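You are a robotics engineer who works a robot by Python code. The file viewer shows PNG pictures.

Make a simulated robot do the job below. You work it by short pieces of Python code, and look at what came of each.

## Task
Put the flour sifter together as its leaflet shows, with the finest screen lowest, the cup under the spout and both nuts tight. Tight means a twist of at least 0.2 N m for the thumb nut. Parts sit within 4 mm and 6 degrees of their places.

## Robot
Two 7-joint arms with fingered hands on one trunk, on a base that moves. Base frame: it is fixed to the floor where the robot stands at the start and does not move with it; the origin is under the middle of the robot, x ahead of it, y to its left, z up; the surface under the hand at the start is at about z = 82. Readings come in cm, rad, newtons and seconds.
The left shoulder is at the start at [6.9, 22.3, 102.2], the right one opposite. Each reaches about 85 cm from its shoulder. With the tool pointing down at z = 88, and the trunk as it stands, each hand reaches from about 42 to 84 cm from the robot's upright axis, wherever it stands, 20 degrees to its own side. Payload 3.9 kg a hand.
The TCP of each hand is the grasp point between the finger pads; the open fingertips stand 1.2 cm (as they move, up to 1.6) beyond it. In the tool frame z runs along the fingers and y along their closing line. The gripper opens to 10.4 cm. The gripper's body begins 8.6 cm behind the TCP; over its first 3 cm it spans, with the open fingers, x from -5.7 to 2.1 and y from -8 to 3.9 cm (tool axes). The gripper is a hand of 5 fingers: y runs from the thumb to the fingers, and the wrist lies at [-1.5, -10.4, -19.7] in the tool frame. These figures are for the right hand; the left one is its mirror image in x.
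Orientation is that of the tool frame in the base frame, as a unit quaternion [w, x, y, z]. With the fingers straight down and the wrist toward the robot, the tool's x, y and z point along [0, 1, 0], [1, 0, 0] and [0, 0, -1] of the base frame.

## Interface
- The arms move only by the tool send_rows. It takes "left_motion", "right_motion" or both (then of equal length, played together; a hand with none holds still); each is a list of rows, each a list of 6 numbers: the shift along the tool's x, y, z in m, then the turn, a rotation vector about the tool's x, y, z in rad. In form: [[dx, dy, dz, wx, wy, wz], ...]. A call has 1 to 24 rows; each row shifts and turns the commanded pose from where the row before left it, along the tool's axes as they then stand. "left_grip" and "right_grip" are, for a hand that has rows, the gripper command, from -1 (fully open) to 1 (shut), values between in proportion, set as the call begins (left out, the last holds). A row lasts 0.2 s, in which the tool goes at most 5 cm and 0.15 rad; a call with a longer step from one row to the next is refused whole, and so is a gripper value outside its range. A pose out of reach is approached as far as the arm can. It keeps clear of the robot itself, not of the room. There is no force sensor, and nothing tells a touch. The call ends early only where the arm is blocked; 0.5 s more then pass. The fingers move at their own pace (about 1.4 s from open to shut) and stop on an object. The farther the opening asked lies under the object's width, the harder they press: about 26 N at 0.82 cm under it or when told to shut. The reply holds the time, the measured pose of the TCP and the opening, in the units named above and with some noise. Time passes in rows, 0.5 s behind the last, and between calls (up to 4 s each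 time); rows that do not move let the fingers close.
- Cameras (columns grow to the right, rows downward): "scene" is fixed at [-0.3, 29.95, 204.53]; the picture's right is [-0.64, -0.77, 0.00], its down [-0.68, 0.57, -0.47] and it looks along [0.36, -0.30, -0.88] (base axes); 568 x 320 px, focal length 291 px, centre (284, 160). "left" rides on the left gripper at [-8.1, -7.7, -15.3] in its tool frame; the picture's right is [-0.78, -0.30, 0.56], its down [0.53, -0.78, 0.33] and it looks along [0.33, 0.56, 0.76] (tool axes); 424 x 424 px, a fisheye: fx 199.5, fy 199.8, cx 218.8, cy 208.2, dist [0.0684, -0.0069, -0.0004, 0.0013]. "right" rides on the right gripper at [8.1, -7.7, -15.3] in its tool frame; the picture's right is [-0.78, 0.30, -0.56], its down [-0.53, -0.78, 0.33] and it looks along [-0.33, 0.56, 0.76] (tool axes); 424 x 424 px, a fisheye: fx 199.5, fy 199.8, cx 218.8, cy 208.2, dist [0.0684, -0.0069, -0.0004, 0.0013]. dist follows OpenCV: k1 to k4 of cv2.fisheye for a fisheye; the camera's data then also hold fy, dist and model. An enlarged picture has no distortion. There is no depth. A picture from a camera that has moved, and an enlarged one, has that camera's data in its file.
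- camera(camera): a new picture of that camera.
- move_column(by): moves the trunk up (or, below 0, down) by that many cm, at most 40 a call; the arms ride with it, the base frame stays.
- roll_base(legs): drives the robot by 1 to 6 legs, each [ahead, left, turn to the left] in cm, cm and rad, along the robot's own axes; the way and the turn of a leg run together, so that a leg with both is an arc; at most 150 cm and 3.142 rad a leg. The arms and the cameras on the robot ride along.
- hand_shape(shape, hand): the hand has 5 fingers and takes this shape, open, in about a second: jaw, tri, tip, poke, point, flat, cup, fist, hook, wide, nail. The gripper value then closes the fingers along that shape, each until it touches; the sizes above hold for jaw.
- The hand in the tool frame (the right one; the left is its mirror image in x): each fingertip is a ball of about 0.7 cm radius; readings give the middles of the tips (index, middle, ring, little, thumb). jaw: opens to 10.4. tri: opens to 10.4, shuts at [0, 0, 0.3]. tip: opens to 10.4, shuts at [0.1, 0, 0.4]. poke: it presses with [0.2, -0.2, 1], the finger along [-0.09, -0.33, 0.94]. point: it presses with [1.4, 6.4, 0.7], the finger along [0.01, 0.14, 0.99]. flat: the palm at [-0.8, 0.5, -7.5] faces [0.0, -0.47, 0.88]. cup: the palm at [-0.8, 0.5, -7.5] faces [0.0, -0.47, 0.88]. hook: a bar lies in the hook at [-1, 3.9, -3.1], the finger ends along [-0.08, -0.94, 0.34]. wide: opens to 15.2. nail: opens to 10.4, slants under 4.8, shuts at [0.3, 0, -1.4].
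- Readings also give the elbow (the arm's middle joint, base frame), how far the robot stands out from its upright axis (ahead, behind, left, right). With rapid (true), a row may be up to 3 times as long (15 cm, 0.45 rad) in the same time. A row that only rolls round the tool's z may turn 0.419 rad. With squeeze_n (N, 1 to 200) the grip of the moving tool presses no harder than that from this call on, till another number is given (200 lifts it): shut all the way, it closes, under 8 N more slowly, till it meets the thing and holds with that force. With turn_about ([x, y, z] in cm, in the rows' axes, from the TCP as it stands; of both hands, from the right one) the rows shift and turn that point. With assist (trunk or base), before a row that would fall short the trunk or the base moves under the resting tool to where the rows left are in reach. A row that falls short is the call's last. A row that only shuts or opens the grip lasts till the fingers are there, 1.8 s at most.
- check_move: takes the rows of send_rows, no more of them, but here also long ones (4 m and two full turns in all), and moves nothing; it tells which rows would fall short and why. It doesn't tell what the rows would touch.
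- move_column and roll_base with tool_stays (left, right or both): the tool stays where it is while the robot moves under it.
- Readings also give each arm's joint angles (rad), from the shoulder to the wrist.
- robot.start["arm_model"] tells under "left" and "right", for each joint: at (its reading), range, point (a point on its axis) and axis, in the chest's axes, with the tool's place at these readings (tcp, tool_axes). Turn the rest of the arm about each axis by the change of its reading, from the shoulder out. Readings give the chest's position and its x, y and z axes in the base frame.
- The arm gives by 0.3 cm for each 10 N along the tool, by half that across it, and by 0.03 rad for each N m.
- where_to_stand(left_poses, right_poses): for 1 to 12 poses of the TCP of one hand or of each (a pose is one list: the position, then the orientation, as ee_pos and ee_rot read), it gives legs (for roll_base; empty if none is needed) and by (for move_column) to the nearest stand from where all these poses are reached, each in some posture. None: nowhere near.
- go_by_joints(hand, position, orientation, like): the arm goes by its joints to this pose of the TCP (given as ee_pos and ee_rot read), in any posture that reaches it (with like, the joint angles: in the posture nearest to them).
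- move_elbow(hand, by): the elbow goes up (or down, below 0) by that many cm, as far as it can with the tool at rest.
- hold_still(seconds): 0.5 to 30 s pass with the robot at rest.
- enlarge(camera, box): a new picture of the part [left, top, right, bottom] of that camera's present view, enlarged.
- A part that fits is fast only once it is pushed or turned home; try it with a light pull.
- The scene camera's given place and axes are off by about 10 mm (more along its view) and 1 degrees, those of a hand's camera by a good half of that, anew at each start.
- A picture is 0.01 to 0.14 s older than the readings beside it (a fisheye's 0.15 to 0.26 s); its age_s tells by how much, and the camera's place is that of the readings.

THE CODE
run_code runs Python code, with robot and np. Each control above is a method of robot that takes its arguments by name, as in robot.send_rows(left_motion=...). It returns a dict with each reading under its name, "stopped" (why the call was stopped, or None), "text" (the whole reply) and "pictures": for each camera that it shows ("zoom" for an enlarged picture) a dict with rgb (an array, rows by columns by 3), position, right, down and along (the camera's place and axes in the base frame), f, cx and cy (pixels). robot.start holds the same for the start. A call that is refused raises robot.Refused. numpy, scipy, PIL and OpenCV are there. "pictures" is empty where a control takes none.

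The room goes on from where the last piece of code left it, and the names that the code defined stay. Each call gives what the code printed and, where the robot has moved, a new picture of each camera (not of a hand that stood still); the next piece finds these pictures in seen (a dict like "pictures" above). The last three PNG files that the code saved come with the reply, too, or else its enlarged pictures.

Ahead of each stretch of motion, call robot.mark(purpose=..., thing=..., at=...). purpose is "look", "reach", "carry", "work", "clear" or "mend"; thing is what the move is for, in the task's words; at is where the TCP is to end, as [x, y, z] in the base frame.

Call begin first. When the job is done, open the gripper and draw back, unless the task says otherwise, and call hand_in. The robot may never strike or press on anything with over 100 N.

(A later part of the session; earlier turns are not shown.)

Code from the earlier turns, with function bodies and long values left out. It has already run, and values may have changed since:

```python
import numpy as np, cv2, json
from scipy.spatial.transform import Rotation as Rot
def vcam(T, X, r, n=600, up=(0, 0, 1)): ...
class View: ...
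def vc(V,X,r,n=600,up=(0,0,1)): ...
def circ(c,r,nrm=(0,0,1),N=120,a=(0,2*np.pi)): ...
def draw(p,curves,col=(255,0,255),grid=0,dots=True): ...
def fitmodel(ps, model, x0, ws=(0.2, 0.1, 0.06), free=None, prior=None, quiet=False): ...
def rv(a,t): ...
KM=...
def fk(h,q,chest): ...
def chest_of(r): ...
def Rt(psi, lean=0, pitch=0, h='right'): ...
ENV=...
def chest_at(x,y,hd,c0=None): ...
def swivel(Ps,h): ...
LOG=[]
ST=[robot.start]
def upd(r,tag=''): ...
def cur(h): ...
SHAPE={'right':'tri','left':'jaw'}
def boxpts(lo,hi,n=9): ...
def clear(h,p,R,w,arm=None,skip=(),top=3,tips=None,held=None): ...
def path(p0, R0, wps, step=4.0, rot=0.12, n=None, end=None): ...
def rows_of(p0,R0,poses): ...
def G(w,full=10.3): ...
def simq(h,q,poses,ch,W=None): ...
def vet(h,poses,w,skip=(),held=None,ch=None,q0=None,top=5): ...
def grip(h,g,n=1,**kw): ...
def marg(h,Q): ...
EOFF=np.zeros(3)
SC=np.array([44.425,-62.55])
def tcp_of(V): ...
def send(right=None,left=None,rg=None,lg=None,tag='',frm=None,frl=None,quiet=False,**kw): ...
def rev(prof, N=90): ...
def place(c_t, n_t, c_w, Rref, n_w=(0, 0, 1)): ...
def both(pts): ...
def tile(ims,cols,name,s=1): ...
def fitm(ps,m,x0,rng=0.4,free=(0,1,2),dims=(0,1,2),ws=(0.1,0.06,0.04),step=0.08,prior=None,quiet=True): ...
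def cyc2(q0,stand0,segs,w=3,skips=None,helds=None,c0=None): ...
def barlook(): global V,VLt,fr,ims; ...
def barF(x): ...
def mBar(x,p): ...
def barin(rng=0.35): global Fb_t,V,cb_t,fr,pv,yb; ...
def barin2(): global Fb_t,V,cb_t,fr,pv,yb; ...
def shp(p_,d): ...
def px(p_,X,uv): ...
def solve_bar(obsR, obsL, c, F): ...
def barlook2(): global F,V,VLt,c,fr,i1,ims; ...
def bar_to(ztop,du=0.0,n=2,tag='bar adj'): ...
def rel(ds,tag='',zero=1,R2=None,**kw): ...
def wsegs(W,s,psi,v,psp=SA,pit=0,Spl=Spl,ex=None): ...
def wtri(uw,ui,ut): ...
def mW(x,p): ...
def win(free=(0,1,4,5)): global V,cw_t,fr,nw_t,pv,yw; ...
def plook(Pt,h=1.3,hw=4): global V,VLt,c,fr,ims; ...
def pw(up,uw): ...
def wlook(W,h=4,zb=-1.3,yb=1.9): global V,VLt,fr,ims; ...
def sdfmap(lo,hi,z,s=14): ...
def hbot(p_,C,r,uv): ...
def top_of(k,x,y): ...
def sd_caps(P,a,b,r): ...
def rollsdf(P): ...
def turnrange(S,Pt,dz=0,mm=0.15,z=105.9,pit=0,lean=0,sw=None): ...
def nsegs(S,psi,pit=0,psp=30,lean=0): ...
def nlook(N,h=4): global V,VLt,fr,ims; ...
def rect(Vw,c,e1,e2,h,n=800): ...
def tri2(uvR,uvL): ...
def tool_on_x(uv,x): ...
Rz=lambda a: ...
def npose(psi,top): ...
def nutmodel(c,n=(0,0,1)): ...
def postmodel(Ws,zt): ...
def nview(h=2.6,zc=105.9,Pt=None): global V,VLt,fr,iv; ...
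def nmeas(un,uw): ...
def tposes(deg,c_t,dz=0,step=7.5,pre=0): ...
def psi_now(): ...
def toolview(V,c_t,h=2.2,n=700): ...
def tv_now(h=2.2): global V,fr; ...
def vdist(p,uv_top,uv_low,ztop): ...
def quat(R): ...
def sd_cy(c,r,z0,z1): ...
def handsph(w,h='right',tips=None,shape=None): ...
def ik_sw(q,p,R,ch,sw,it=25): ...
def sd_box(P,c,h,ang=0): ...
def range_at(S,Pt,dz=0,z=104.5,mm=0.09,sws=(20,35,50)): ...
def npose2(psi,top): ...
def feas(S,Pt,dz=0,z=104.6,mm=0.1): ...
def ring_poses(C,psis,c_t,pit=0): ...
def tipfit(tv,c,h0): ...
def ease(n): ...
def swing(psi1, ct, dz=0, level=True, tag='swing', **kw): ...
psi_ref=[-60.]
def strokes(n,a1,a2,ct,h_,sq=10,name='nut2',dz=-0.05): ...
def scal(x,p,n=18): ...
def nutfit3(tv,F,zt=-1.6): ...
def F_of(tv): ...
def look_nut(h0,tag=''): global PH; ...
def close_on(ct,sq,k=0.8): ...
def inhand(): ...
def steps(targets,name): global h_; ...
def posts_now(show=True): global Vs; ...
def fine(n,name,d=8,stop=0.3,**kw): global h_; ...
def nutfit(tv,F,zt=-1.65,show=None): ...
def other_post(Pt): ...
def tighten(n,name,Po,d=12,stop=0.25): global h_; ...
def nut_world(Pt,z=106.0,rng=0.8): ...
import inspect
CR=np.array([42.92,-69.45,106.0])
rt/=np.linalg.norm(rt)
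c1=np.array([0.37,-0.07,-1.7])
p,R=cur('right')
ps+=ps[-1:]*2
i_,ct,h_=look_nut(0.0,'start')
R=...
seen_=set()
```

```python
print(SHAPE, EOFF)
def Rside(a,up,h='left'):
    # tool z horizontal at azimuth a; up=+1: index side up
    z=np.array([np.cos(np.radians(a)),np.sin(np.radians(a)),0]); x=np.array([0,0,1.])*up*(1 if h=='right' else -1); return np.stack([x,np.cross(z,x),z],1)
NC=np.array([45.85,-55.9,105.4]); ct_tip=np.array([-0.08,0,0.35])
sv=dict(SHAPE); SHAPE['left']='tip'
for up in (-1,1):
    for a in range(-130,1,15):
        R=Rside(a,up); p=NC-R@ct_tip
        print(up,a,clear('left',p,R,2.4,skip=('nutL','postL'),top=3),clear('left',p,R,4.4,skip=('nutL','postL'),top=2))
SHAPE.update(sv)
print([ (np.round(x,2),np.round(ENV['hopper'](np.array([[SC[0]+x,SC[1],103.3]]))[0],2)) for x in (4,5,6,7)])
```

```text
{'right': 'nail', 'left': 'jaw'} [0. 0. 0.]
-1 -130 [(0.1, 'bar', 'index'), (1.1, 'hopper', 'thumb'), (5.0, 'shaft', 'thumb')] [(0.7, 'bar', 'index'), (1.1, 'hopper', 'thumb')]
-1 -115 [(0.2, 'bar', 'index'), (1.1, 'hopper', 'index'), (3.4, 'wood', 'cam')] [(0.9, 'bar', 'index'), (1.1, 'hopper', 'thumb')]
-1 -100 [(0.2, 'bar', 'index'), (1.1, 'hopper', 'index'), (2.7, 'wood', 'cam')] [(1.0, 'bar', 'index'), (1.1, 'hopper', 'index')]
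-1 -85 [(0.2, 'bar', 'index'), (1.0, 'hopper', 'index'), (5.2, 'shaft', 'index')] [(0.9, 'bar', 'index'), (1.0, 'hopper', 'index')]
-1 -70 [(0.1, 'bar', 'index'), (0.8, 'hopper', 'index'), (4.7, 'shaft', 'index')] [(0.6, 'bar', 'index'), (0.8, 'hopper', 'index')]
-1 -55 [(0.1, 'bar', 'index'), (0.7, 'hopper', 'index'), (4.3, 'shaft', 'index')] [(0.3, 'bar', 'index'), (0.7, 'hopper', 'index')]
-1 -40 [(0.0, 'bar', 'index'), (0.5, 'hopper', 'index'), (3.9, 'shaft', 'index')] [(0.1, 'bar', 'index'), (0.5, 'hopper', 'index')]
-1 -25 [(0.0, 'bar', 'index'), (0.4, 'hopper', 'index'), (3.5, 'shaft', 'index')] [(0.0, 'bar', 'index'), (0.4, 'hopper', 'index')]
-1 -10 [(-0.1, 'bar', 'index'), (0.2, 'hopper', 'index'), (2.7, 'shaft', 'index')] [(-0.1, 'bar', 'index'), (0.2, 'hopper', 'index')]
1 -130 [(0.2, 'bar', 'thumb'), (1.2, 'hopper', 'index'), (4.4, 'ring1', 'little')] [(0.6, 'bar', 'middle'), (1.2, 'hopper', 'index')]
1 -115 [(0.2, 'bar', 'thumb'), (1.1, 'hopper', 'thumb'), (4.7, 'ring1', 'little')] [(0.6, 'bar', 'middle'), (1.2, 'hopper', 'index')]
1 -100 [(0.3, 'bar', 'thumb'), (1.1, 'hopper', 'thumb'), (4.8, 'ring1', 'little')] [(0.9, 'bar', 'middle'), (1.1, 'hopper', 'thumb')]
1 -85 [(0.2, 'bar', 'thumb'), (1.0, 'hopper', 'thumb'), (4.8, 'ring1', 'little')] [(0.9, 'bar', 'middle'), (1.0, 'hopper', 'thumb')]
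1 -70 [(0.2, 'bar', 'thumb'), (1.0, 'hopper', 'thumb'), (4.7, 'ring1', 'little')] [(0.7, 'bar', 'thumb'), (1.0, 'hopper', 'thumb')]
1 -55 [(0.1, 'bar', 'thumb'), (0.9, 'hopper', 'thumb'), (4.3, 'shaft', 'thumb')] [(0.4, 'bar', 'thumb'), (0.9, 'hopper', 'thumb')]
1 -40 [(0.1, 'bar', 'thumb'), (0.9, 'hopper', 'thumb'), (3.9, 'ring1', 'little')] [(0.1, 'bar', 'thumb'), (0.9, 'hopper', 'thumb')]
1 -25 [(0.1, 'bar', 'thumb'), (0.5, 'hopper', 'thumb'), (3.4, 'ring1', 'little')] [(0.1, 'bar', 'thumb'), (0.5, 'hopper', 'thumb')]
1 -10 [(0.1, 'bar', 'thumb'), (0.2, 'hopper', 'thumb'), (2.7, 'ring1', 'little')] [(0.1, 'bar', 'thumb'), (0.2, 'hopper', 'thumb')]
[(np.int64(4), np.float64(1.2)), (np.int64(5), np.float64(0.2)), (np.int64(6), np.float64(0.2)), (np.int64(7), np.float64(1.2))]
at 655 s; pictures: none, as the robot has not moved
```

```python
def flip_poses(C,RA,aB,c_t,n=24,sg=1,h='left'):
    # half roll about the hand's axis (horizontal), heading blended to the end pose
    d=RA@np.array([0,0.6,0.8]); d[2]=0; d/=np.linalg.norm(d); E=rv(d,sg*np.pi)@RA; a=np.degrees(np.arctan2(E[1,2],E[0,2])); da=(aB-a+180)%360-180; o=[]
    for f in ease(n):
        R=Rz(da*f)@rv(d,sg*np.pi*f)@RA; o.append((C-R@c_t,R))
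    return o
pl,Rl=cur('left'); ql=np.array(ST[0]['left_joint angles']); ch=chest_of(ST[0]); print(np.round(Rl,2))
SHAPE['left']='tip'
for aA in (-55,-70,-85):
    RA=Rside(aA,-1); pA=NC-RA@ct_tip; hov=pA-6*RA[:,2]+[0,0,1.0]
    ps=path(pl,Rl,[(hov+[0,3,3],RA),(hov,RA),(pA,RA),(pA+[0,0,4],RA)])
    print('A',aA); q1=vet('left',ps,4.4,skip=('nutL','postL'),top=3)
    for aB in (-70,-85,-100,-115):
        for sg in (1,-1):
            fp=flip_poses(NC+[0,0,4],RA,aB,ct_tip,n=30,sg=sg); print('   B',aB,sg,end=''); vet('left',fp,2.4,skip=('nutL',),q0=q1,top=2)
SHAPE['left']='jaw'
```

```text
[[ 0.87  0.47  0.17]
 [ 0.49 -0.82 -0.3 ]
 [-0.    0.34 -0.94]]
A -55
  rows 22 margin 0.15 (row 0 j6) dq 0.21 q [0.69, -0.1, -0.53, 1.46, 1.53, -1.07, -2.54] sw 14 elb [21.0, -18.0, 98.0] [(0.3, 'bar', 'index', 19), (0.7, 'hopper', 'index', 19), (3.8, 'shaft', 'index', 19)]
   B -70 1  rows 30 margin -1.10 (row 29 j7) dq 0.09 q [0.49, -0.09, -0.87, 1.77, -0.39, -0.7, -4.1] sw 18 elb [15.0, -18.0, 94.0] [(-1.3, 'postL', 'index', 13), (-1.2, 'bar', 'middle', 16)]
   B -70 -1  rows 30 margin -0.66 (row 29 j2) dq 0.15 q [-0.09, -1.06, -0.12, 1.77, 0.38, -0.69, 0.14] sw -68 elb [-1.0, -42.0, 106.0] [(0.8, 'postL', 'thumb', 13), (1.4, 'bar', 'little', 29)]
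   B -85 1  rows 30 margin -1.43 (row 29 j7) dq 0.10 q [0.6, 0.02, -0.84, 1.72, 0.17, -0.51, -4.43] sw 26 elb [18.0, -14.0, 95.0] [(-1.3, 'postL', 'index', 13), (-1.2, 'bar', 'middle', 15)]
   B -85 -1  rows 30 margin -0.39 (row 29 j2) dq 0.14 q [0.18, -0.79, -0.07, 1.72, 0.51, -0.93, 0.4] sw -47 elb [5.0, -37.0, 100.0] [(0.8, 'postL', 'thumb', 13), (1.6, 'bar', 'little', 29)]
   B -100 1  rows 30 margin -2.13 (row 29 j7) dq 0.11 q [0.7, 0.07, -0.8, 1.57, 1.03, -0.45, -5.14] sw 31 elb [21.0, -13.0, 97.0] [(-1.3, 'postL', 'index', 13), (-1.1, 'bar', 'index', 12)]
   B -100 -1  rows 30 margin -0.06 (row 29 j2) dq 0.13 q [0.41, -0.46, -0.18, 1.57, 0.85, -1.0, 0.57] sw -21 elb [12.0, -29.0, 96.0] [(0.8, 'postL', 'thumb', 13), (1.6, 'bar', 'little', 29)]
   B -115 1  rows 30 margin -2.74 (row 29 j7) dq 0.12 q [0.71, -0.09, -0.55, 1.33, 1.49, -0.83, -5.74] sw 17 elb [21.0, -17.0, 98.0] [(-1.3, 'postL', 'index', 13), (-1.1, 'bar', 'index', 12)]
   B -115 -1  rows 30 margin 0.18 (row 29 j2) dq 0.12 q [0.65, -0.22, -0.35, 1.33, 1.31, -1.0, 0.51] sw 2 elb [19.0, -22.0, 97.0] [(0.8, 'postL', 'thumb', 13), (1.3, 'bar', 'little', 29)]
A -70
  rows 23 margin 0.15 (row 0 j6) dq 0.19 q [0.82, -0.19, -0.39, 1.16, 1.66, -1.41, -2.74] sw 9 elb [23.0, -21.0, 101.0] [(0.6, 'bar', 'index', 20), (0.8, 'hopper', 'index', 20), (4.5, 'shaft', 'index', 20)]
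   B -70 1  rows 30 margin -1.48 (row 29 j7) dq 0.11 q [0.33, -0.25, -0.69, 1.77, -0.27, -0.62, -4.48] sw 1 elb [10.0, -23.0, 92.0] [(-1.3, 'postL', 'index', 13), (-1.2, 'bar', 'middle', 15)]
   B -70 -1  rows 30 margin -0.60 (row 29 j2) dq 0.14 q [-0.08, -1.0, -0.16, 1.77, 0.36, -0.67, 0.24] sw -63 elb [-1.0, -41.0, 104.0] [(0.8, 'postL', 'thumb', 13), (1.4, 'bar', 'little', 29)]
   B -85 1  rows 30 margin -1.79 (row 29 j7) dq 0.10 q [0.47, -0.11, -0.67, 1.72, 0.34, -0.56, -4.79] sw 12 elb [15.0, -18.0, 93.0] [(-1.3, 'postL', 'index', 13), (-1.2, 'bar', 'middle', 15)]
   B -85 -1  rows 30 margin -0.32 (row 29 j2) dq 0.14 q [0.19, -0.73, -0.13, 1.72, 0.52, -0.9, 0.48] sw -41 elb [5.0, -35.0, 98.0] [(0.8, 'postL', 'thumb', 13), (1.6, 'bar', 'little', 29)]
   B -100 1  rows 30 margin -2.33 (row 29 j7) dq 0.11 q [0.58, -0.06, -0.61, 1.57, 1.02, -0.62, -5.33] sw 16 elb [18.0, -17.0, 95.0] [(-1.3, 'postL', 'index', 13), (-1.1, 'bar', 'index', 12)]
   B -100 -1  rows 30 margin -0.02 (row 29 j2) dq 0.13 q [0.42, -0.42, -0.22, 1.57, 0.87, -0.96, 0.61] sw -17 elb [12.0, -27.0, 95.0] [(0.8, 'postL', 'thumb', 13), (1.6, 'bar', 'little', 29)]
   B -115 1  rows 30 margin -2.75 (row 29 j7) dq 0.11 q [0.67, -0.16, -0.44, 1.33, 1.39, -0.92, -5.75] sw 8 elb [20.0, -20.0, 97.0] [(-1.3, 'postL', 'index', 13), (-1.1, 'bar', 'index', 12)]
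   B -115 -1  rows 30 margin 0.18 (row 29 j2) dq 0.12 q [0.65, -0.22, -0.35, 1.33, 1.31, -0.99, 0.51] sw 2 elb [19.0, -21.0, 97.0] [(0.8, 'postL', 'thumb', 13), (1.3, 'bar', 'little', 29)]
A -85
  rows 24 margin -0.09 (row 21 j7) dq 0.20 q [1.06, -0.27, -0.32, 0.68, 1.74, -1.71, -2.97] sw 8 elb [27.0, -23.0, 108.0] [(0.9, 'bar', 'index', 21), (1.0, 'hopper', 'index', 21), (5.3, 'shaft', 'index', 21)]
   B -70 1  rows 30 margin -1.71 (row 29 j7) dq 0.12 q [0.25, -0.35, -0.6, 1.77, -0.18, -0.59, -4.71] sw -9 elb [7.0, -26.0, 93.0] [(-1.3, 'postL', 'index', 13), (-1.2, 'bar', 'middle', 15)]
   B -70 -1  rows 30 margin -0.54 (row 29 j2) dq 0.16 q [-0.06, -0.94, -0.2, 1.77, 0.33, -0.65, 0.35] sw -58 elb [-1.0, -40.0, 103.0] [(0.8, 'postL', 'thumb', 13), (1.4, 'bar', 'little', 29)]
   B -85 1  rows 30 margin -1.98 (row 29 j7) dq 0.11 q [0.41, -0.19, -0.59, 1.72, 0.41, -0.6, -4.98] sw 4 elb [13.0, -21.0, 93.0] [(-1.3, 'postL', 'index', 13), (-1.1, 'bar', 'index', 12)]
   B -85 -1  rows 30 margin -0.26 (row 29 j2) dq 0.16 q [0.21, -0.66, -0.18, 1.72, 0.52, -0.86, 0.56] sw -36 elb [5.0, -34.0, 97.0] [(0.8, 'postL', 'thumb', 13), (1.6, 'bar', 'little', 29)]
   B -100 1  rows 30 margin -2.42 (row 29 j7) dq 0.10 q [0.53, -0.14, -0.51, 1.57, 1.0, -0.7, -5.42] sw 8 elb [16.0, -19.0, 95.0] [(-1.3, 'postL', 'index', 13), (-1.1, 'bar', 'index', 11)]
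   B -100 -1  rows 30 margin 0.03 (row 29 j2) dq 0.15 q [0.44, -0.38, -0.27, 1.57, 0.89, -0.92, 0.65] sw -13 elb [13.0, -26.0, 95.0] [(0.8, 'postL', 'thumb', 13), (1.6, 'bar', 'little', 29)]
   B -115 1  rows 30 margin -2.77 (row 29 j7) dq 0.11 q [0.65, -0.21, -0.37, 1.33, 1.33, -0.98, -5.77] sw 4 elb [19.0, -21.0, 97.0] [(-1.3, 'postL', 'index', 13), (-1.2, 'bar', 'index', 11)]
   B -115 -1  rows 30 margin 0.10 (row 0 j7) dq 0.14 q [0.65, -0.21, -0.37, 1.33, 1.32, -0.98, 0.51] sw 3 elb [19.0, -21.0, 97.0] [(0.8, 'postL', 'thumb', 13), (1.3, 'bar', 'little', 29)]
at 655 s; pictures: none, as the robot has not moved
```

```python
def ik_swh(h,q,p,R,ch,sw,it=40):
    q=np.array(q,float)
    for _ in range(it):
        t,Rc_,Ps,As=fk(h,q,ch); s0=swivel(Ps,h)
        e=np.r_[(p-t)/30,Rot.from_matrix(R@Rc_.T).as_rotvec(),np.radians(sw-s0)*0.5]
        if abs(e).max()<2e-4: return q
        J=np.vstack([np.cross(As,t-Ps).T/30,As.T]); js=np.zeros(7)
        for j in range(4):
            qq=q.copy(); qq[j]+=1e-4; js[j]=np.radians(swivel(fk(h,qq,ch)[2],h)-s0)/1e-4*0.5
        dq=np.linalg.lstsq(np.vstack([J,js]),e,rcond=1e-3)[0]; q=q+dq*min(1,0.4/abs(dq).max()); q[3]=max(q[3],0.08)
    return None
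print('now sw',swivel(fk('left',ql,ch)[2],'left'))
for a,up,q0_ in ((-55,-1,[0.69,-0.1,-0.53,1.46,1.53,-1.07,-2.54]),(-65,-1,[0.69,-0.1,-0.53,1.46,1.53,-1.07,-2.54]),(-100,1,[0.41,-0.46,-0.18,1.57,0.85,-1.0,0.57]),(-115,1,[0.41,-0.46,-0.18,1.57,0.85,-1.0,0.57])):
    R=Rside(a,up)
    for sw in (0,20,40,60):
        q=ik_swh('left',q0_,NC-R@ct_tip,R,ch,sw); print(a,up,sw,np.round(q,2),'m %.2f'%marg('left',q[None]))
RA=Rside(-60,-1); pA=NC-RA@ct_tip; hov=pA-6*RA[:,2]+[0,0,1.0]
wp=[(hov,RA),(pA,RA),(pA+[0,0,5],RA)]+flip_poses(NC+[0,0,5],RA,-105,ct_tip,n=8,sg=-1); wp.append((wp[-1][0]-[0,0,4.5],wp[-1][1]))
print(robot.check_move(left_motion=rows_of(pl,Rl,wp).tolist())['text'])
```

```text
now sw 21.133679507021057
-55 -1 0 [ 0.57 -0.23 -0.36  1.41  1.4  -1.22 -2.67] m 0.17
-55 -1 20 [ 0.68 -0.04 -0.62  1.41  1.65 -0.99 -2.66] m 0.34
-55 -1 40 [ 0.82  0.12 -0.9   1.41  1.96 -0.76 -2.73] m 0.27
-55 -1 60 [ 1.02  0.23 -1.2   1.41  2.39 -0.56 -2.95] m 0.06
-65 -1 0 [ 0.69 -0.25 -0.3   1.21  1.51 -1.4  -2.78] m 0.15
-65 -1 20 [ 0.77 -0.08 -0.58  1.21  1.79 -1.19 -2.8 ] m 0.20
-65 -1 40 [ 0.9   0.07 -0.87  1.21  2.12 -1.   -2.88] m 0.12
-65 -1 60 [ 1.06  0.17 -1.19  1.21  2.5  -0.85 -3.06] m -0.06
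-100 1 0 [ 0.45 -0.21 -0.43  1.5   1.06 -0.73  0.64] m 0.19
-100 1 20 [ 0.57 -0.01 -0.68  1.5   1.16 -0.51  0.83] m 0.39
-100 1 40 [ 0.73  0.14 -0.96  1.5   1.17 -0.28  1.09] m 0.54
-100 1 60 [ 0.94  0.25 -1.26  1.5   0.41 -0.08  2.1 ] m 0.65
-115 1 0 [ 0.6  -0.23 -0.33  1.26  1.36 -0.99  0.38] m 0.17
-115 1 20 [ 0.69 -0.05 -0.61  1.26  1.62 -0.78  0.4 ] m 0.35
-115 1 40 [ 0.83  0.09 -0.9   1.26  1.95 -0.57  0.33] m 0.49
-115 1 60 [ 1.    0.19 -1.21  1.26  2.48 -0.4   0.05] m 0.39
every row is in reach
left fingertips at the last pose, as now bent (base frame): [[51.4, -57.4, 106.4], [51.5, -57.5, 104.7], [51.7, -57.1, 103.0], [51.9, -55.2, 101.5], [40.1, -54.2, 105.8]]
at 655 s; pictures: scene
```

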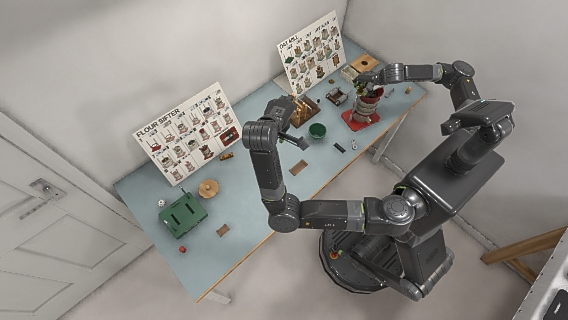

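```python
robot.mark(purpose='mend',thing='thumb nut',at=[43.0,-50.8,106.3])
r=upd(robot.hand_shape(shape='tip',hand='left'),'left tip'); SHAPE['left']='tip'
r=grip('right',G(3.6))
pl,Rl=cur('left'); p,R=cur('right')
RA=Rside(-60,-1); pA=NC-RA@ct_tip; hov=pA-4.5*RA[:,2]+[0,0,0.6]
psl=path(pl,Rl,[(hov+[-1.5,5,3],RA),(hov,RA)],rot=0.135); n=len(psl)
psr=path(p,R,[(p+[0,0,4],R),(np.array([44.5,-66,112.5]),Rt(45))],n=n-4,step=3)
vet('left',psl,4.4,top=3); vet('right',psr,3.6,skip=('nutL','postL'),top=4)
print(robot.check_move(left_motion=rows_of(pl,Rl,psl).tolist(),right_motion=rows_of(p,R,psr+psr[-1:]*4).tolist())['text'])
dm=min(np.min(np.linalg.norm((handsph(4.4,'left')[0][:,:3]@a[1].T+a[0])[:,None]-(handsph(3.6,'right')[0][:,:3]@b[1].T+b[0])[None],axis=2)) for a,b in zip(psl,psr+psr[-1:]*4)); print('hands apart',dm)
```

```text
grip t 657.7 None w 3.56 [[0.24, 2.54, -1.39], [-0.93, -0.39, -4.66], [-2.43, -0.64, -5.72], [-3.63, -0.83, -6.3], [0.2, -2.61, -1.54]]
  rows 18 margin 0.16 (row 0 j6) dq 0.22 q [0.59, -0.06, -0.44, 1.5, 1.6, -1.24, -2.63] sw 11 elb [18.0, -16.0, 95.0] [(3.1, 'hopper', 'index', 17), (3.1, 'nutL', 'index', 17), (3.2, 'bar', 'index', 17)]
  rows 14 margin 0.44 (row 2 j6) dq 0.15 q [1.42, 1.15, -1.03, 1.72, 1.71, -1.34, -0.22] sw 72 elb [13.0, -87.0, 121.0] [(1.4, 'bar', 'thumb', 0), (2.0, 'shaft', 'little', 0), (2.1, 'hopper', 'thumb', 0), (6.7, 'postR', 'thumb', 13)]
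every row is in reach
left fingertips at the last pose, as now bent (base frame): [[38.5, -54.8, 106.1], [41.4, -47.5, 107.0], [41.3, -46.7, 108.6], [41.1, -46.0, 109.7], [48.7, -48.9, 106.1]]
right fingertips at the last pose, as now bent (base frame): [[46.1, -64.2, 113.9], [44.8, -67.1, 117.2], [45.8, -68.3, 118.2], [46.4, -69.3, 118.8], [42.5, -67.8, 114.0]]
hands apart 14.089954944641052
at 658 s; pictures: scene, right
```

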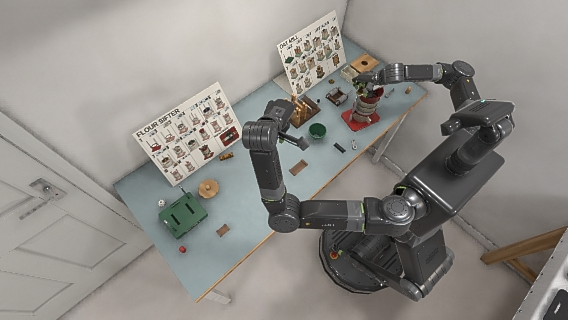

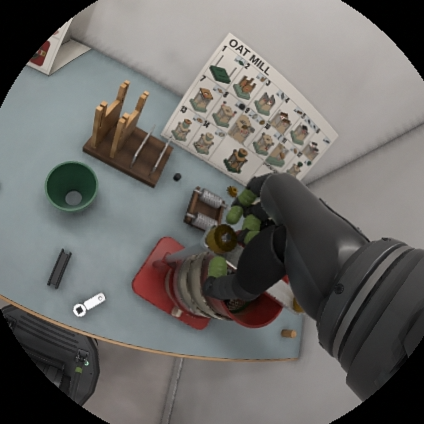

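```python
r=send(right=psr+psr[-1:]*5,left=psl+psl[-1:],frm=(p,R),frl=(pl,Rl),lg=G(4.6),tag='left to nut side')
print(r['left_fingertips'])
V,VLt,fr=both(boxpts(NC-[7,4,3],NC+[5,8,3],4)); fl=tcp_of(VLt)
tips=np.array(r['left_fingertips'])[[0,4]]@fl[1].T+fl[0]
cv_=[circ(np.r_[NC[:2],106.0],1.3),circ(np.r_[NC[:2],104.75],1.3),tips]
tile([draw(vc(V,NC+[-1,2,0],6,900),cv_,grid=50),draw(vc(VLt,NC+[-1,2,0],6,900),cv_,grid=50)],2,'a.png')
```

```text
t 662.5 stopped None base [-2.49, -36.32, 0.001] chest [-5.12, -36.32, 120.96]
  right [44.46, -66.18, 112.5] [-0.002, 0.384, 0.923, 0.001] w 3.56 q [1.44, 1.14, -1.02, 1.73, 1.71, -1.36, -0.2] elb [13.54, -87.49, 120.07] sw 71
  left [43.44, -51.72, 106.12] [0.354, 0.613, -0.354, 0.612] w 4.52 q [0.7, 0.1, -0.64, 1.53, 1.8, -1.05, -2.62] elb [20.56, -11.59, 96.44] sw 27
  err right [-0.04 -0.18  0.  ] [ 0.19  0.17 -0.18]
  err left [ 0.02 -0.02  0.04] [ 0.04  0.07 -0.05]
[[0.04, 2.98, 0.38], [0.83, -0.41, -4.72], [2.53, -0.7, -5.54], [3.64, -0.84, -6.18], [0.05, -3.13, 0.33]]
at 663 s; pictures: scene, right, left, a.png
```

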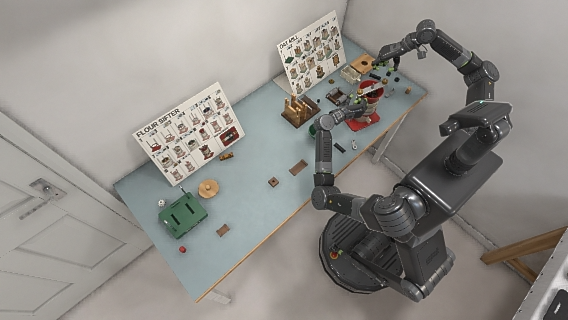

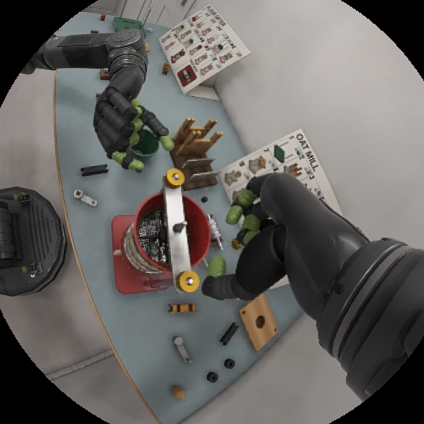

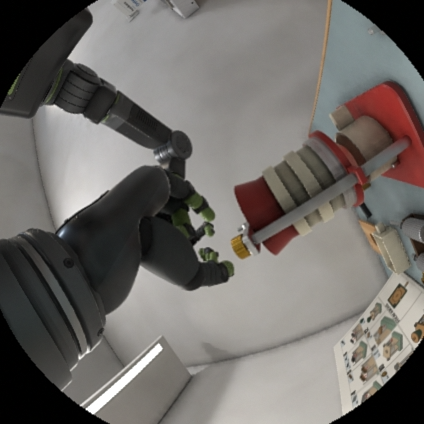

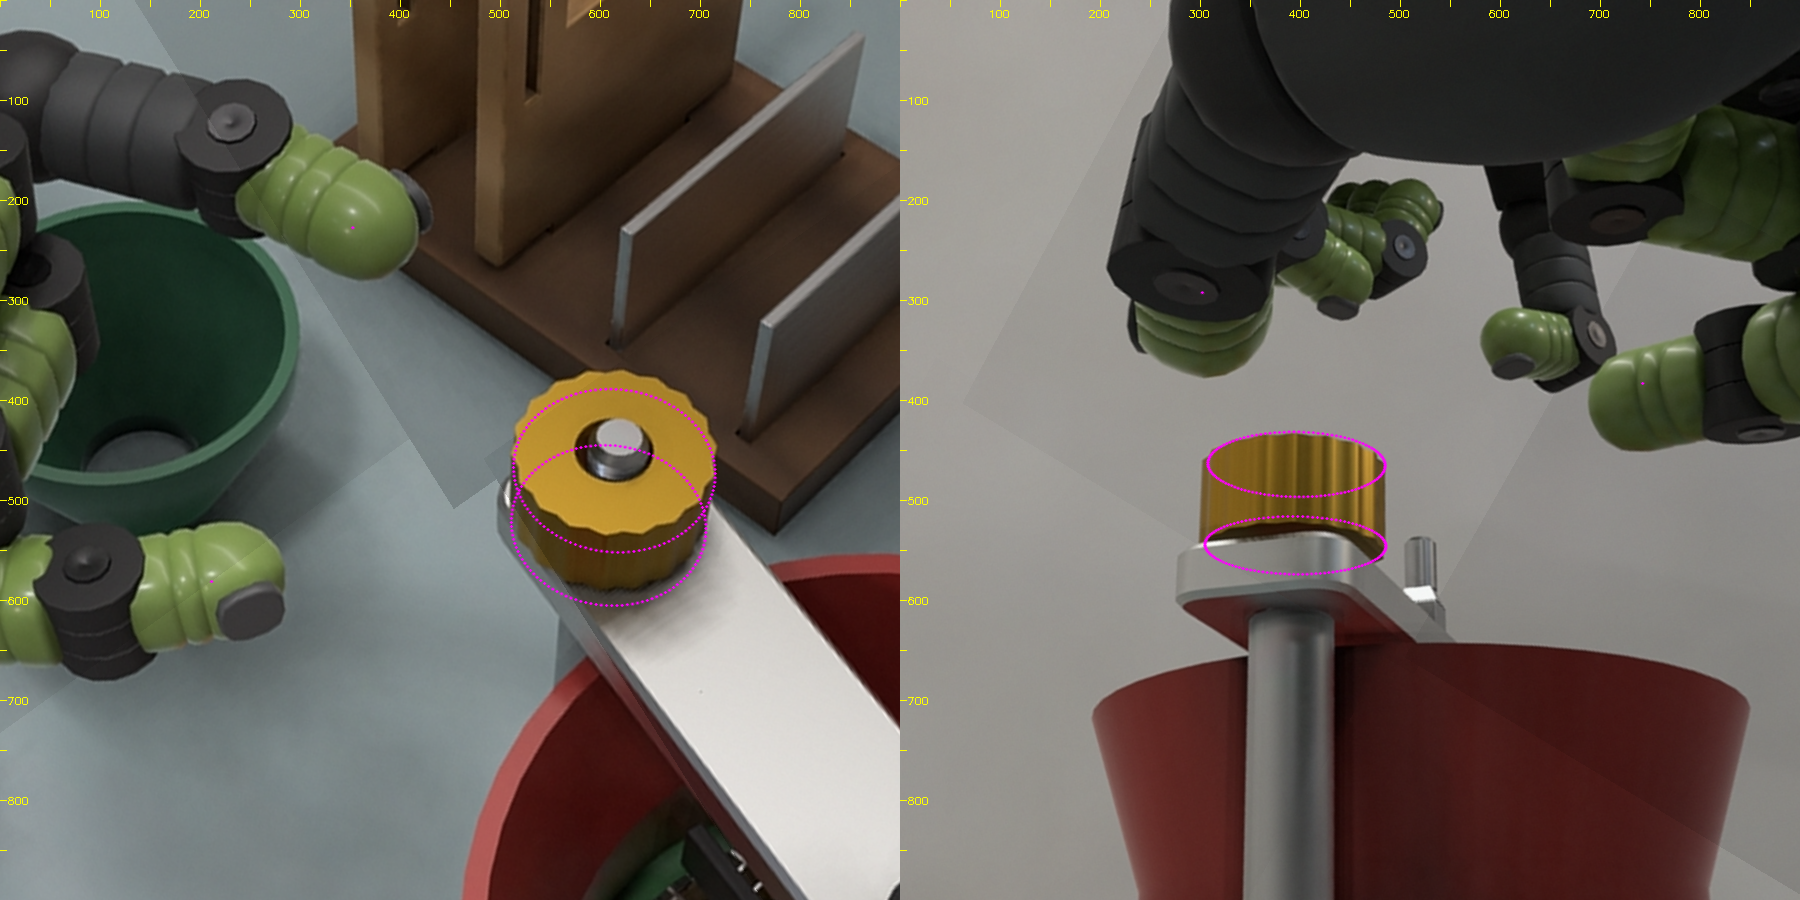

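```python
pl,Rl=cur('left'); ct_tip=np.array([0.05,-0.07,0.36]); pA=np.array([45.9,-55.87,105.42])-RA@ct_tip
psl=path(pl,Rl,[(pA,RA)],step=1.2); r=send(left=psl+psl[-1:],frl=(pl,Rl),tag='left at nut')
def look2(C,hw=4,n=900,extra=()):
    global V,VLt,fr,fl
    V,VLt,fr=both(boxpts(C-[hw+1,hw+1,hw],C+[hw+1,hw+1,hw],4)); fl=tcp_of(VLt)
    tips=np.array(ST[0]['left_fingertips'])[[0,4]]@fl[1].T+fl[0]
    cv_=[tips]+list(extra); a=vc(V,C,hw,n); b=vc(VLt,C,hw,n)
    tile([draw(a,cv_,grid=50),draw(b,cv_,grid=50)],2,'a.png'); print('tips',np.round(tips,2).tolist()); return a,b
a,b=look2(NC,extra=[circ(np.r_[NC[:2],106.0],1.3),circ(np.r_[NC[:2],104.75],1.3)])
```

```text
t 664.0 stopped None base [-2.49, -36.32, 0.001] chest [-5.1, -36.36, 120.96]
  left [45.7, -55.54, 105.45] [0.354, 0.613, -0.354, 0.612] w 4.52 q [0.76, 0.0, -0.66, 1.35, 1.8, -1.03, -2.71] elb [22.04, -15.21, 97.9] sw 26
  err left [0.04 0.05 0.08] [ 0.04  0.07 -0.05]
tips [[43.08, -57.44, 105.45], [48.36, -54.35, 105.46]]
at 664 s; pictures: scene, left, a.png
```

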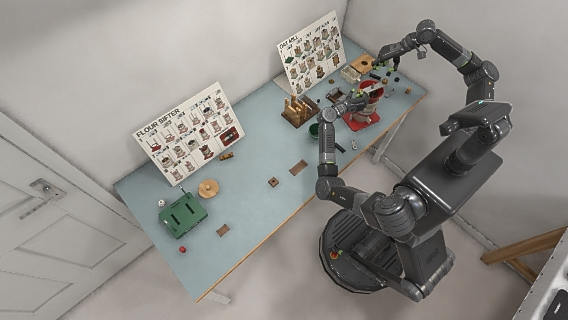

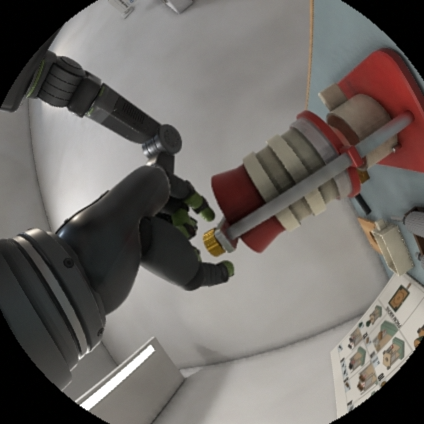

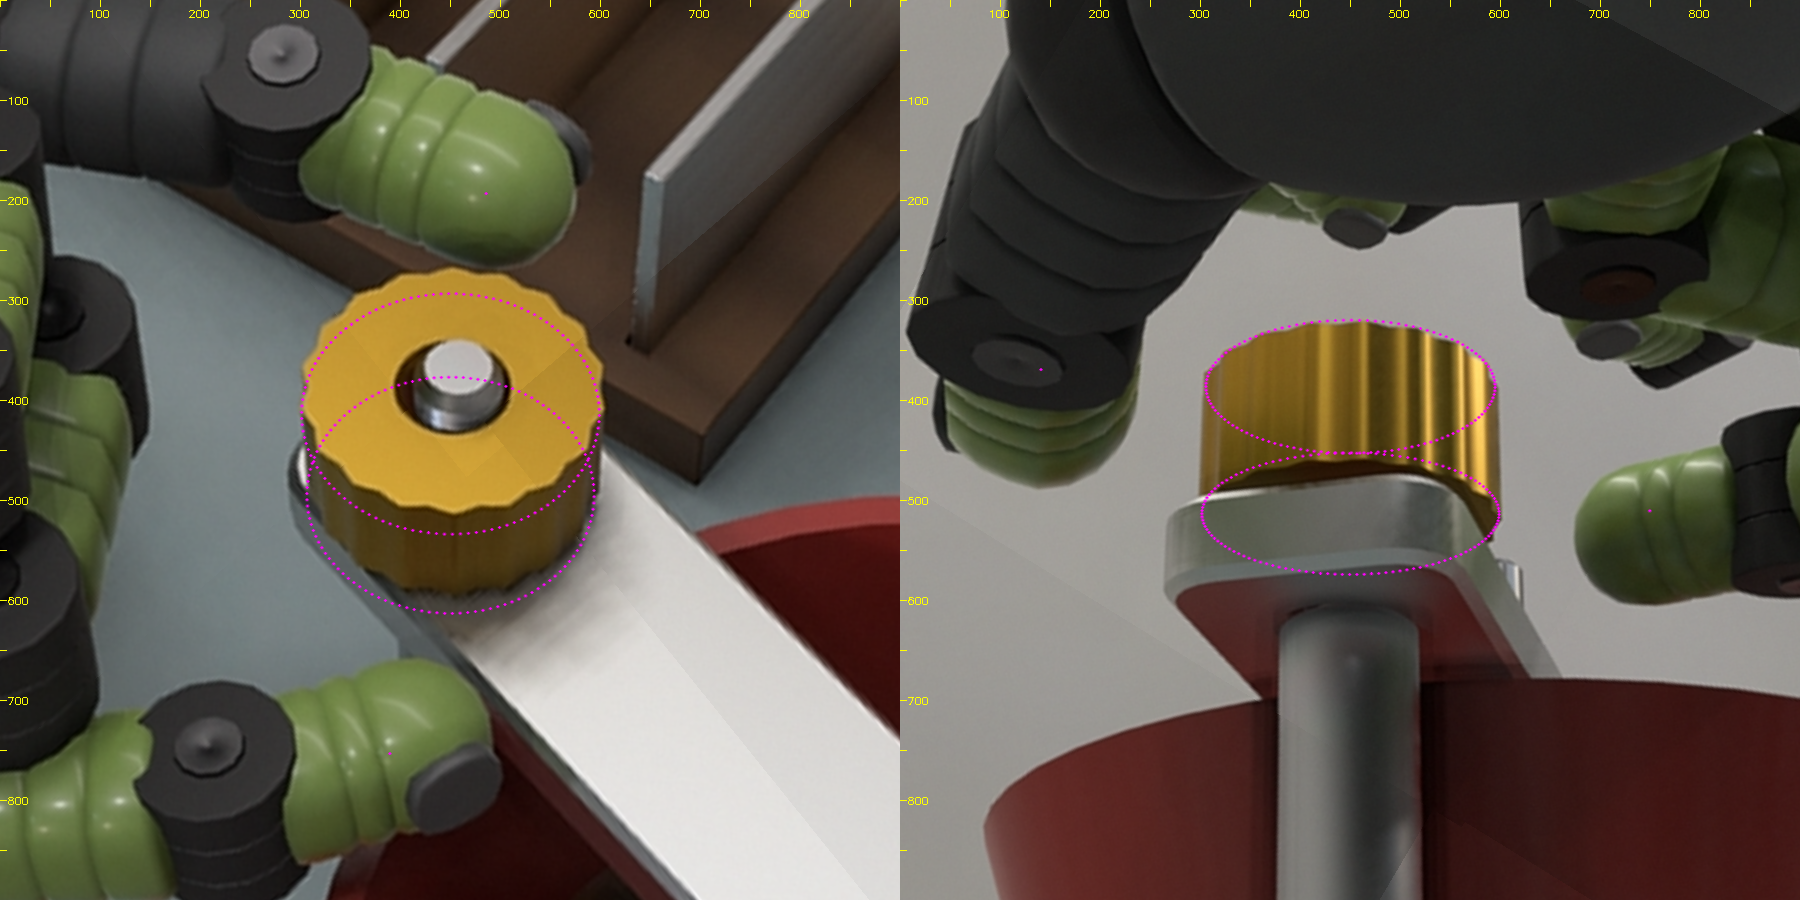

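```python
def rell(ds,tag='',zero=1,**kw):
    p,R=cur('left'); ps=[(p+np.array(d,float),R) for d in ds]; ps+=ps[-1:]*zero
    r=send(left=ps,frl=(p,R),tag=tag,**kw); print(r['left_fingertips']); return r
r=rell([[0,0,0.22]-0.08*RA[:,1]],'left trim',zero=1)
r=grip('left',1,squeeze_n=10)
a,b=look2(NC,extra=[circ(np.r_[NC[:2],106.0],1.3)])
```

```text
t 664.6 stopped None base [-2.49, -36.32, 0.001] chest [-5.1, -36.35, 120.96]
  left [45.72, -55.59, 105.53] [0.354, 0.611, -0.353, 0.614] w 4.52 q [0.76, 0.0, -0.66, 1.35, 1.81, -1.03, -2.72] elb [22.17, -15.18, 98.14] sw 26
  err left [-0.05 -0.09 -0.14] [-0.23 -0.24  0.07]
[[0.04, 2.98, 0.38], [0.83, -0.41, -4.72], [2.53, -0.7, -5.54], [3.64, -0.84, -6.18], [0.05, -3.13, 0.33]]
grip t 666.5 None w 2.06 [[0.05, 1.7, 0.41], [0.86, -0.33, -5.33], [2.57, -0.66, -6.1], [3.55, -0.77, -6.6], [0.01, -1.89, 0.26]]
tips [[44.45, -56.87, 105.64], [47.49, -54.94, 105.61]]
at 667 s; pictures: scene, left, a.png
```

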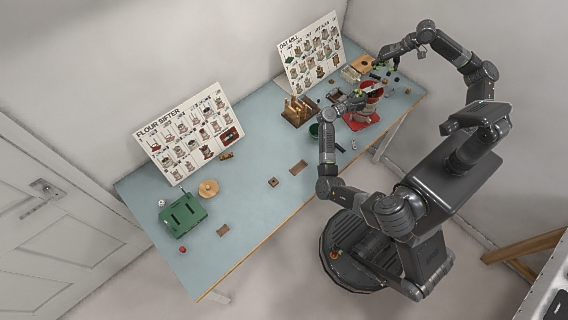

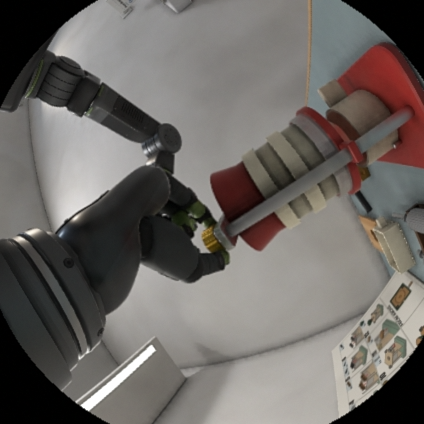

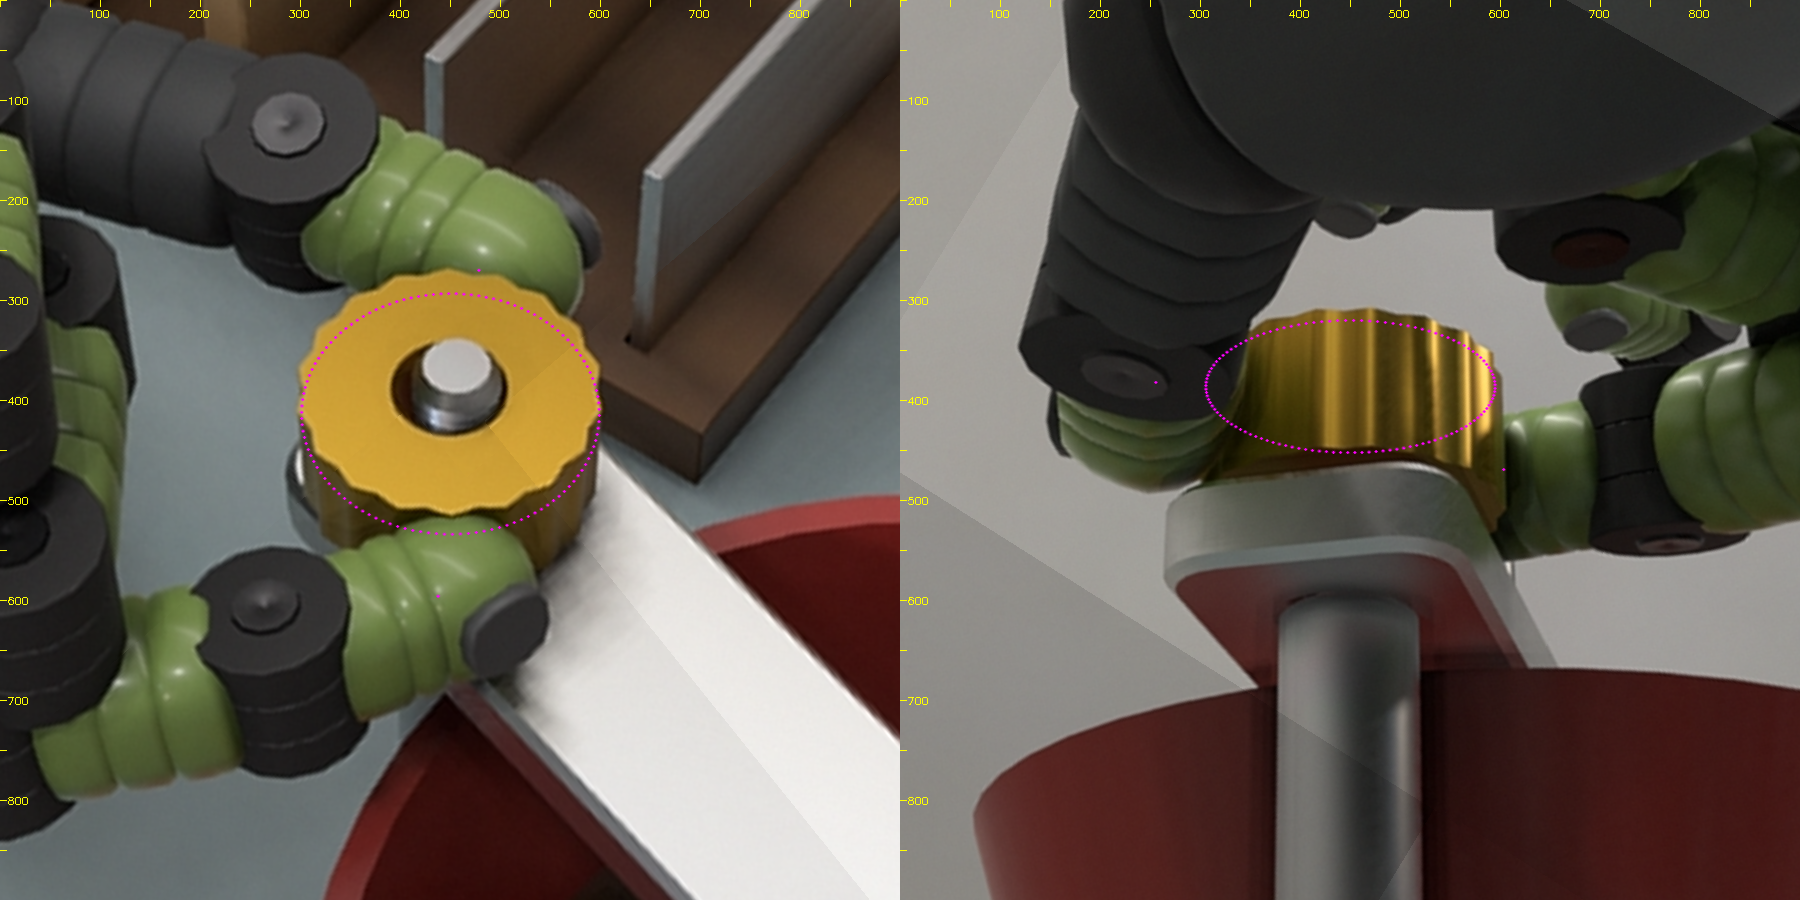

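```python
robot.mark(purpose='mend',thing='thumb nut',at=[45.7,-55.6,108.1])
r=rell([[0,0,z] for z in (0.2,0.6,1.1,1.6,2.1,2.5)],'nut1 off post',zero=1)
a,b=look2(NC+[0,0,1.8],extra=[circ(np.r_[NC[:2],108.5],1.3)])
```

```text
t 668.1 stopped None base [-2.5, -36.31, 0.001] chest [-5.1, -36.35, 120.96]
  left [45.8, -55.63, 108.1] [0.353, 0.61, -0.354, 0.614] w 2.05 q [0.8, 0.0, -0.66, 1.38, 1.79, -1.03, -2.65] elb [22.93, -15.09, 98.66] sw 26
  err left [0.17 0.03 0.02] [0. 0. 0.]
[[0.05, 1.7, 0.41], [0.78, -0.22, -5.87], [2.46, -0.51, -6.62], [3.71, -0.64, -7.16], [0.01, -1.89, 0.26]]
tips [[44.43, -56.96, 108.11], [47.47, -55.04, 108.08]]
at 668 s; pictures: scene, left, a.png
```

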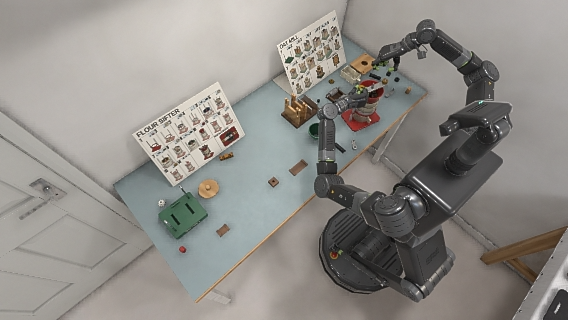

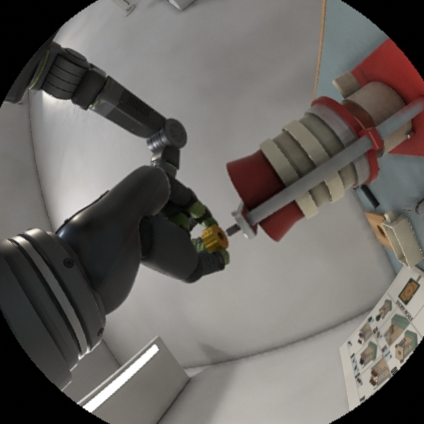

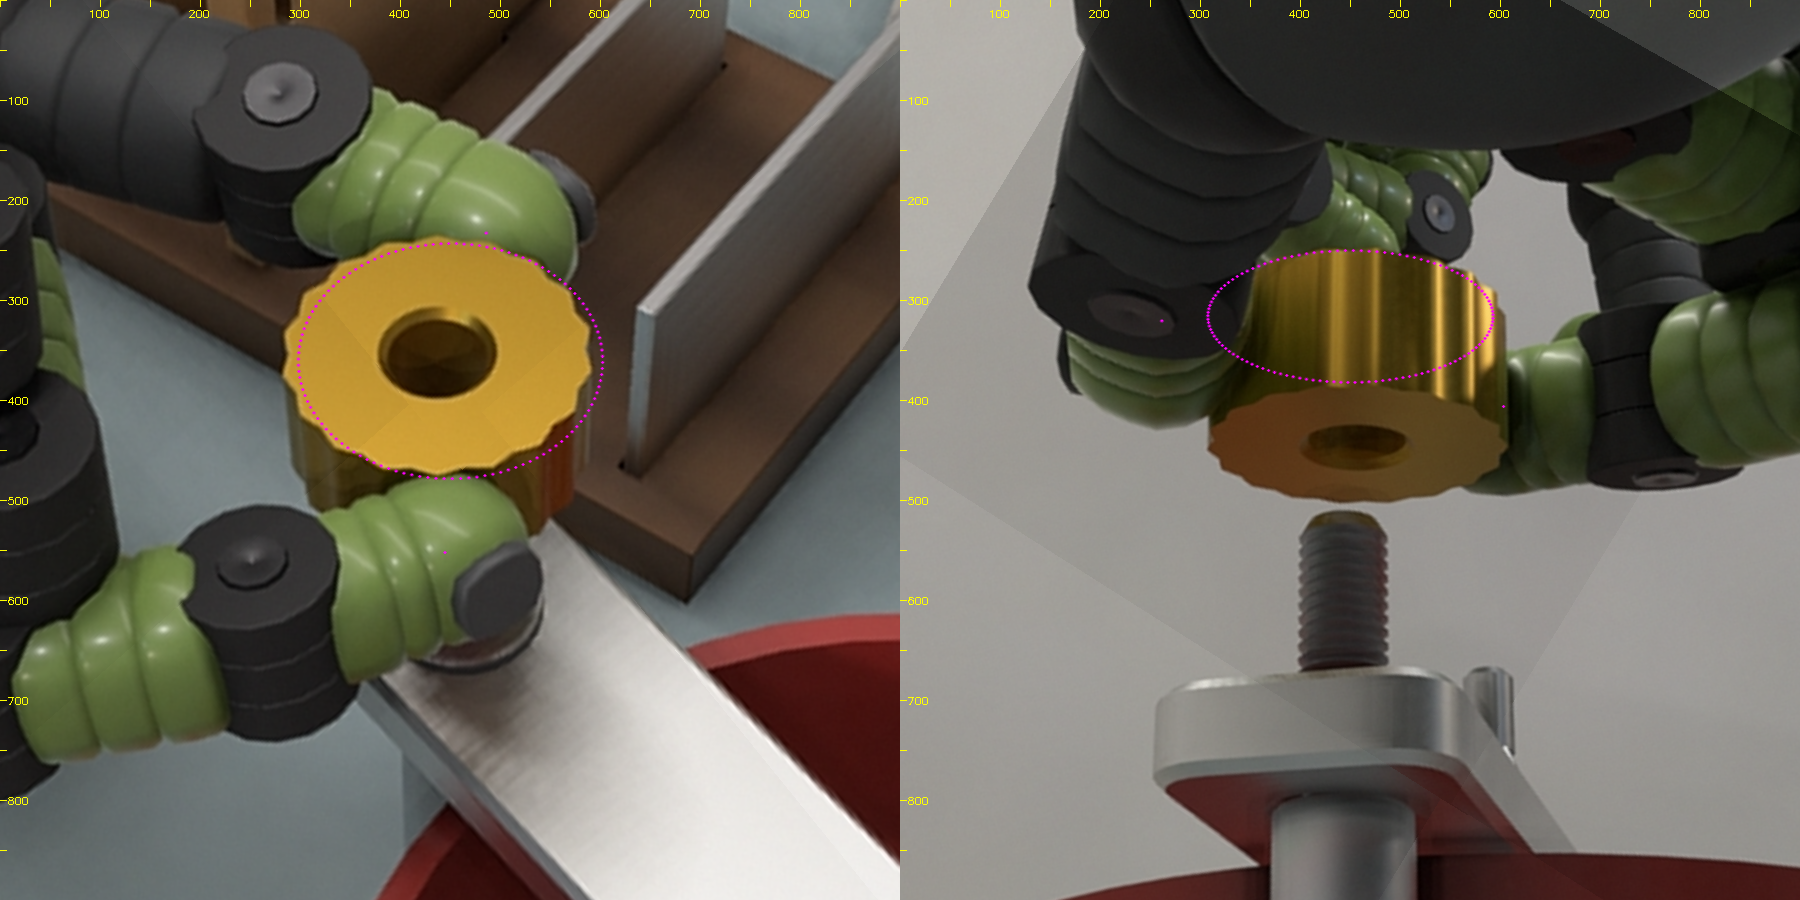

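```python
Cb=np.array([45.85,-55.9,107.25]); 
b2=vc(VLt,Cb+0.05*b['right'],1.6,900); a2=vc(V,np.array([45.85,-55.8,108.5]),1.6,900)
def stretch(im,g=0.6):
    x=im.astype(float); lo,hi=np.percentile(x,1),np.percentile(x,99.5); return (np.clip((x-lo)/(hi-lo),0,1)**g*255).astype(np.uint8)
c=b2['rgb'][300:600,250:650].astype(float); c=(c-c.min((0,1)))/(c.max((0,1))-c.min((0,1)))*255
tile([draw(a2,[],grid=50),draw(b2,[],grid=50),cv2.resize(c.astype(np.uint8),(900,675),interpolation=cv2.INTER_CUBIC)],2,'a.png')
```

```text
at 668 s; pictures: a.png
```

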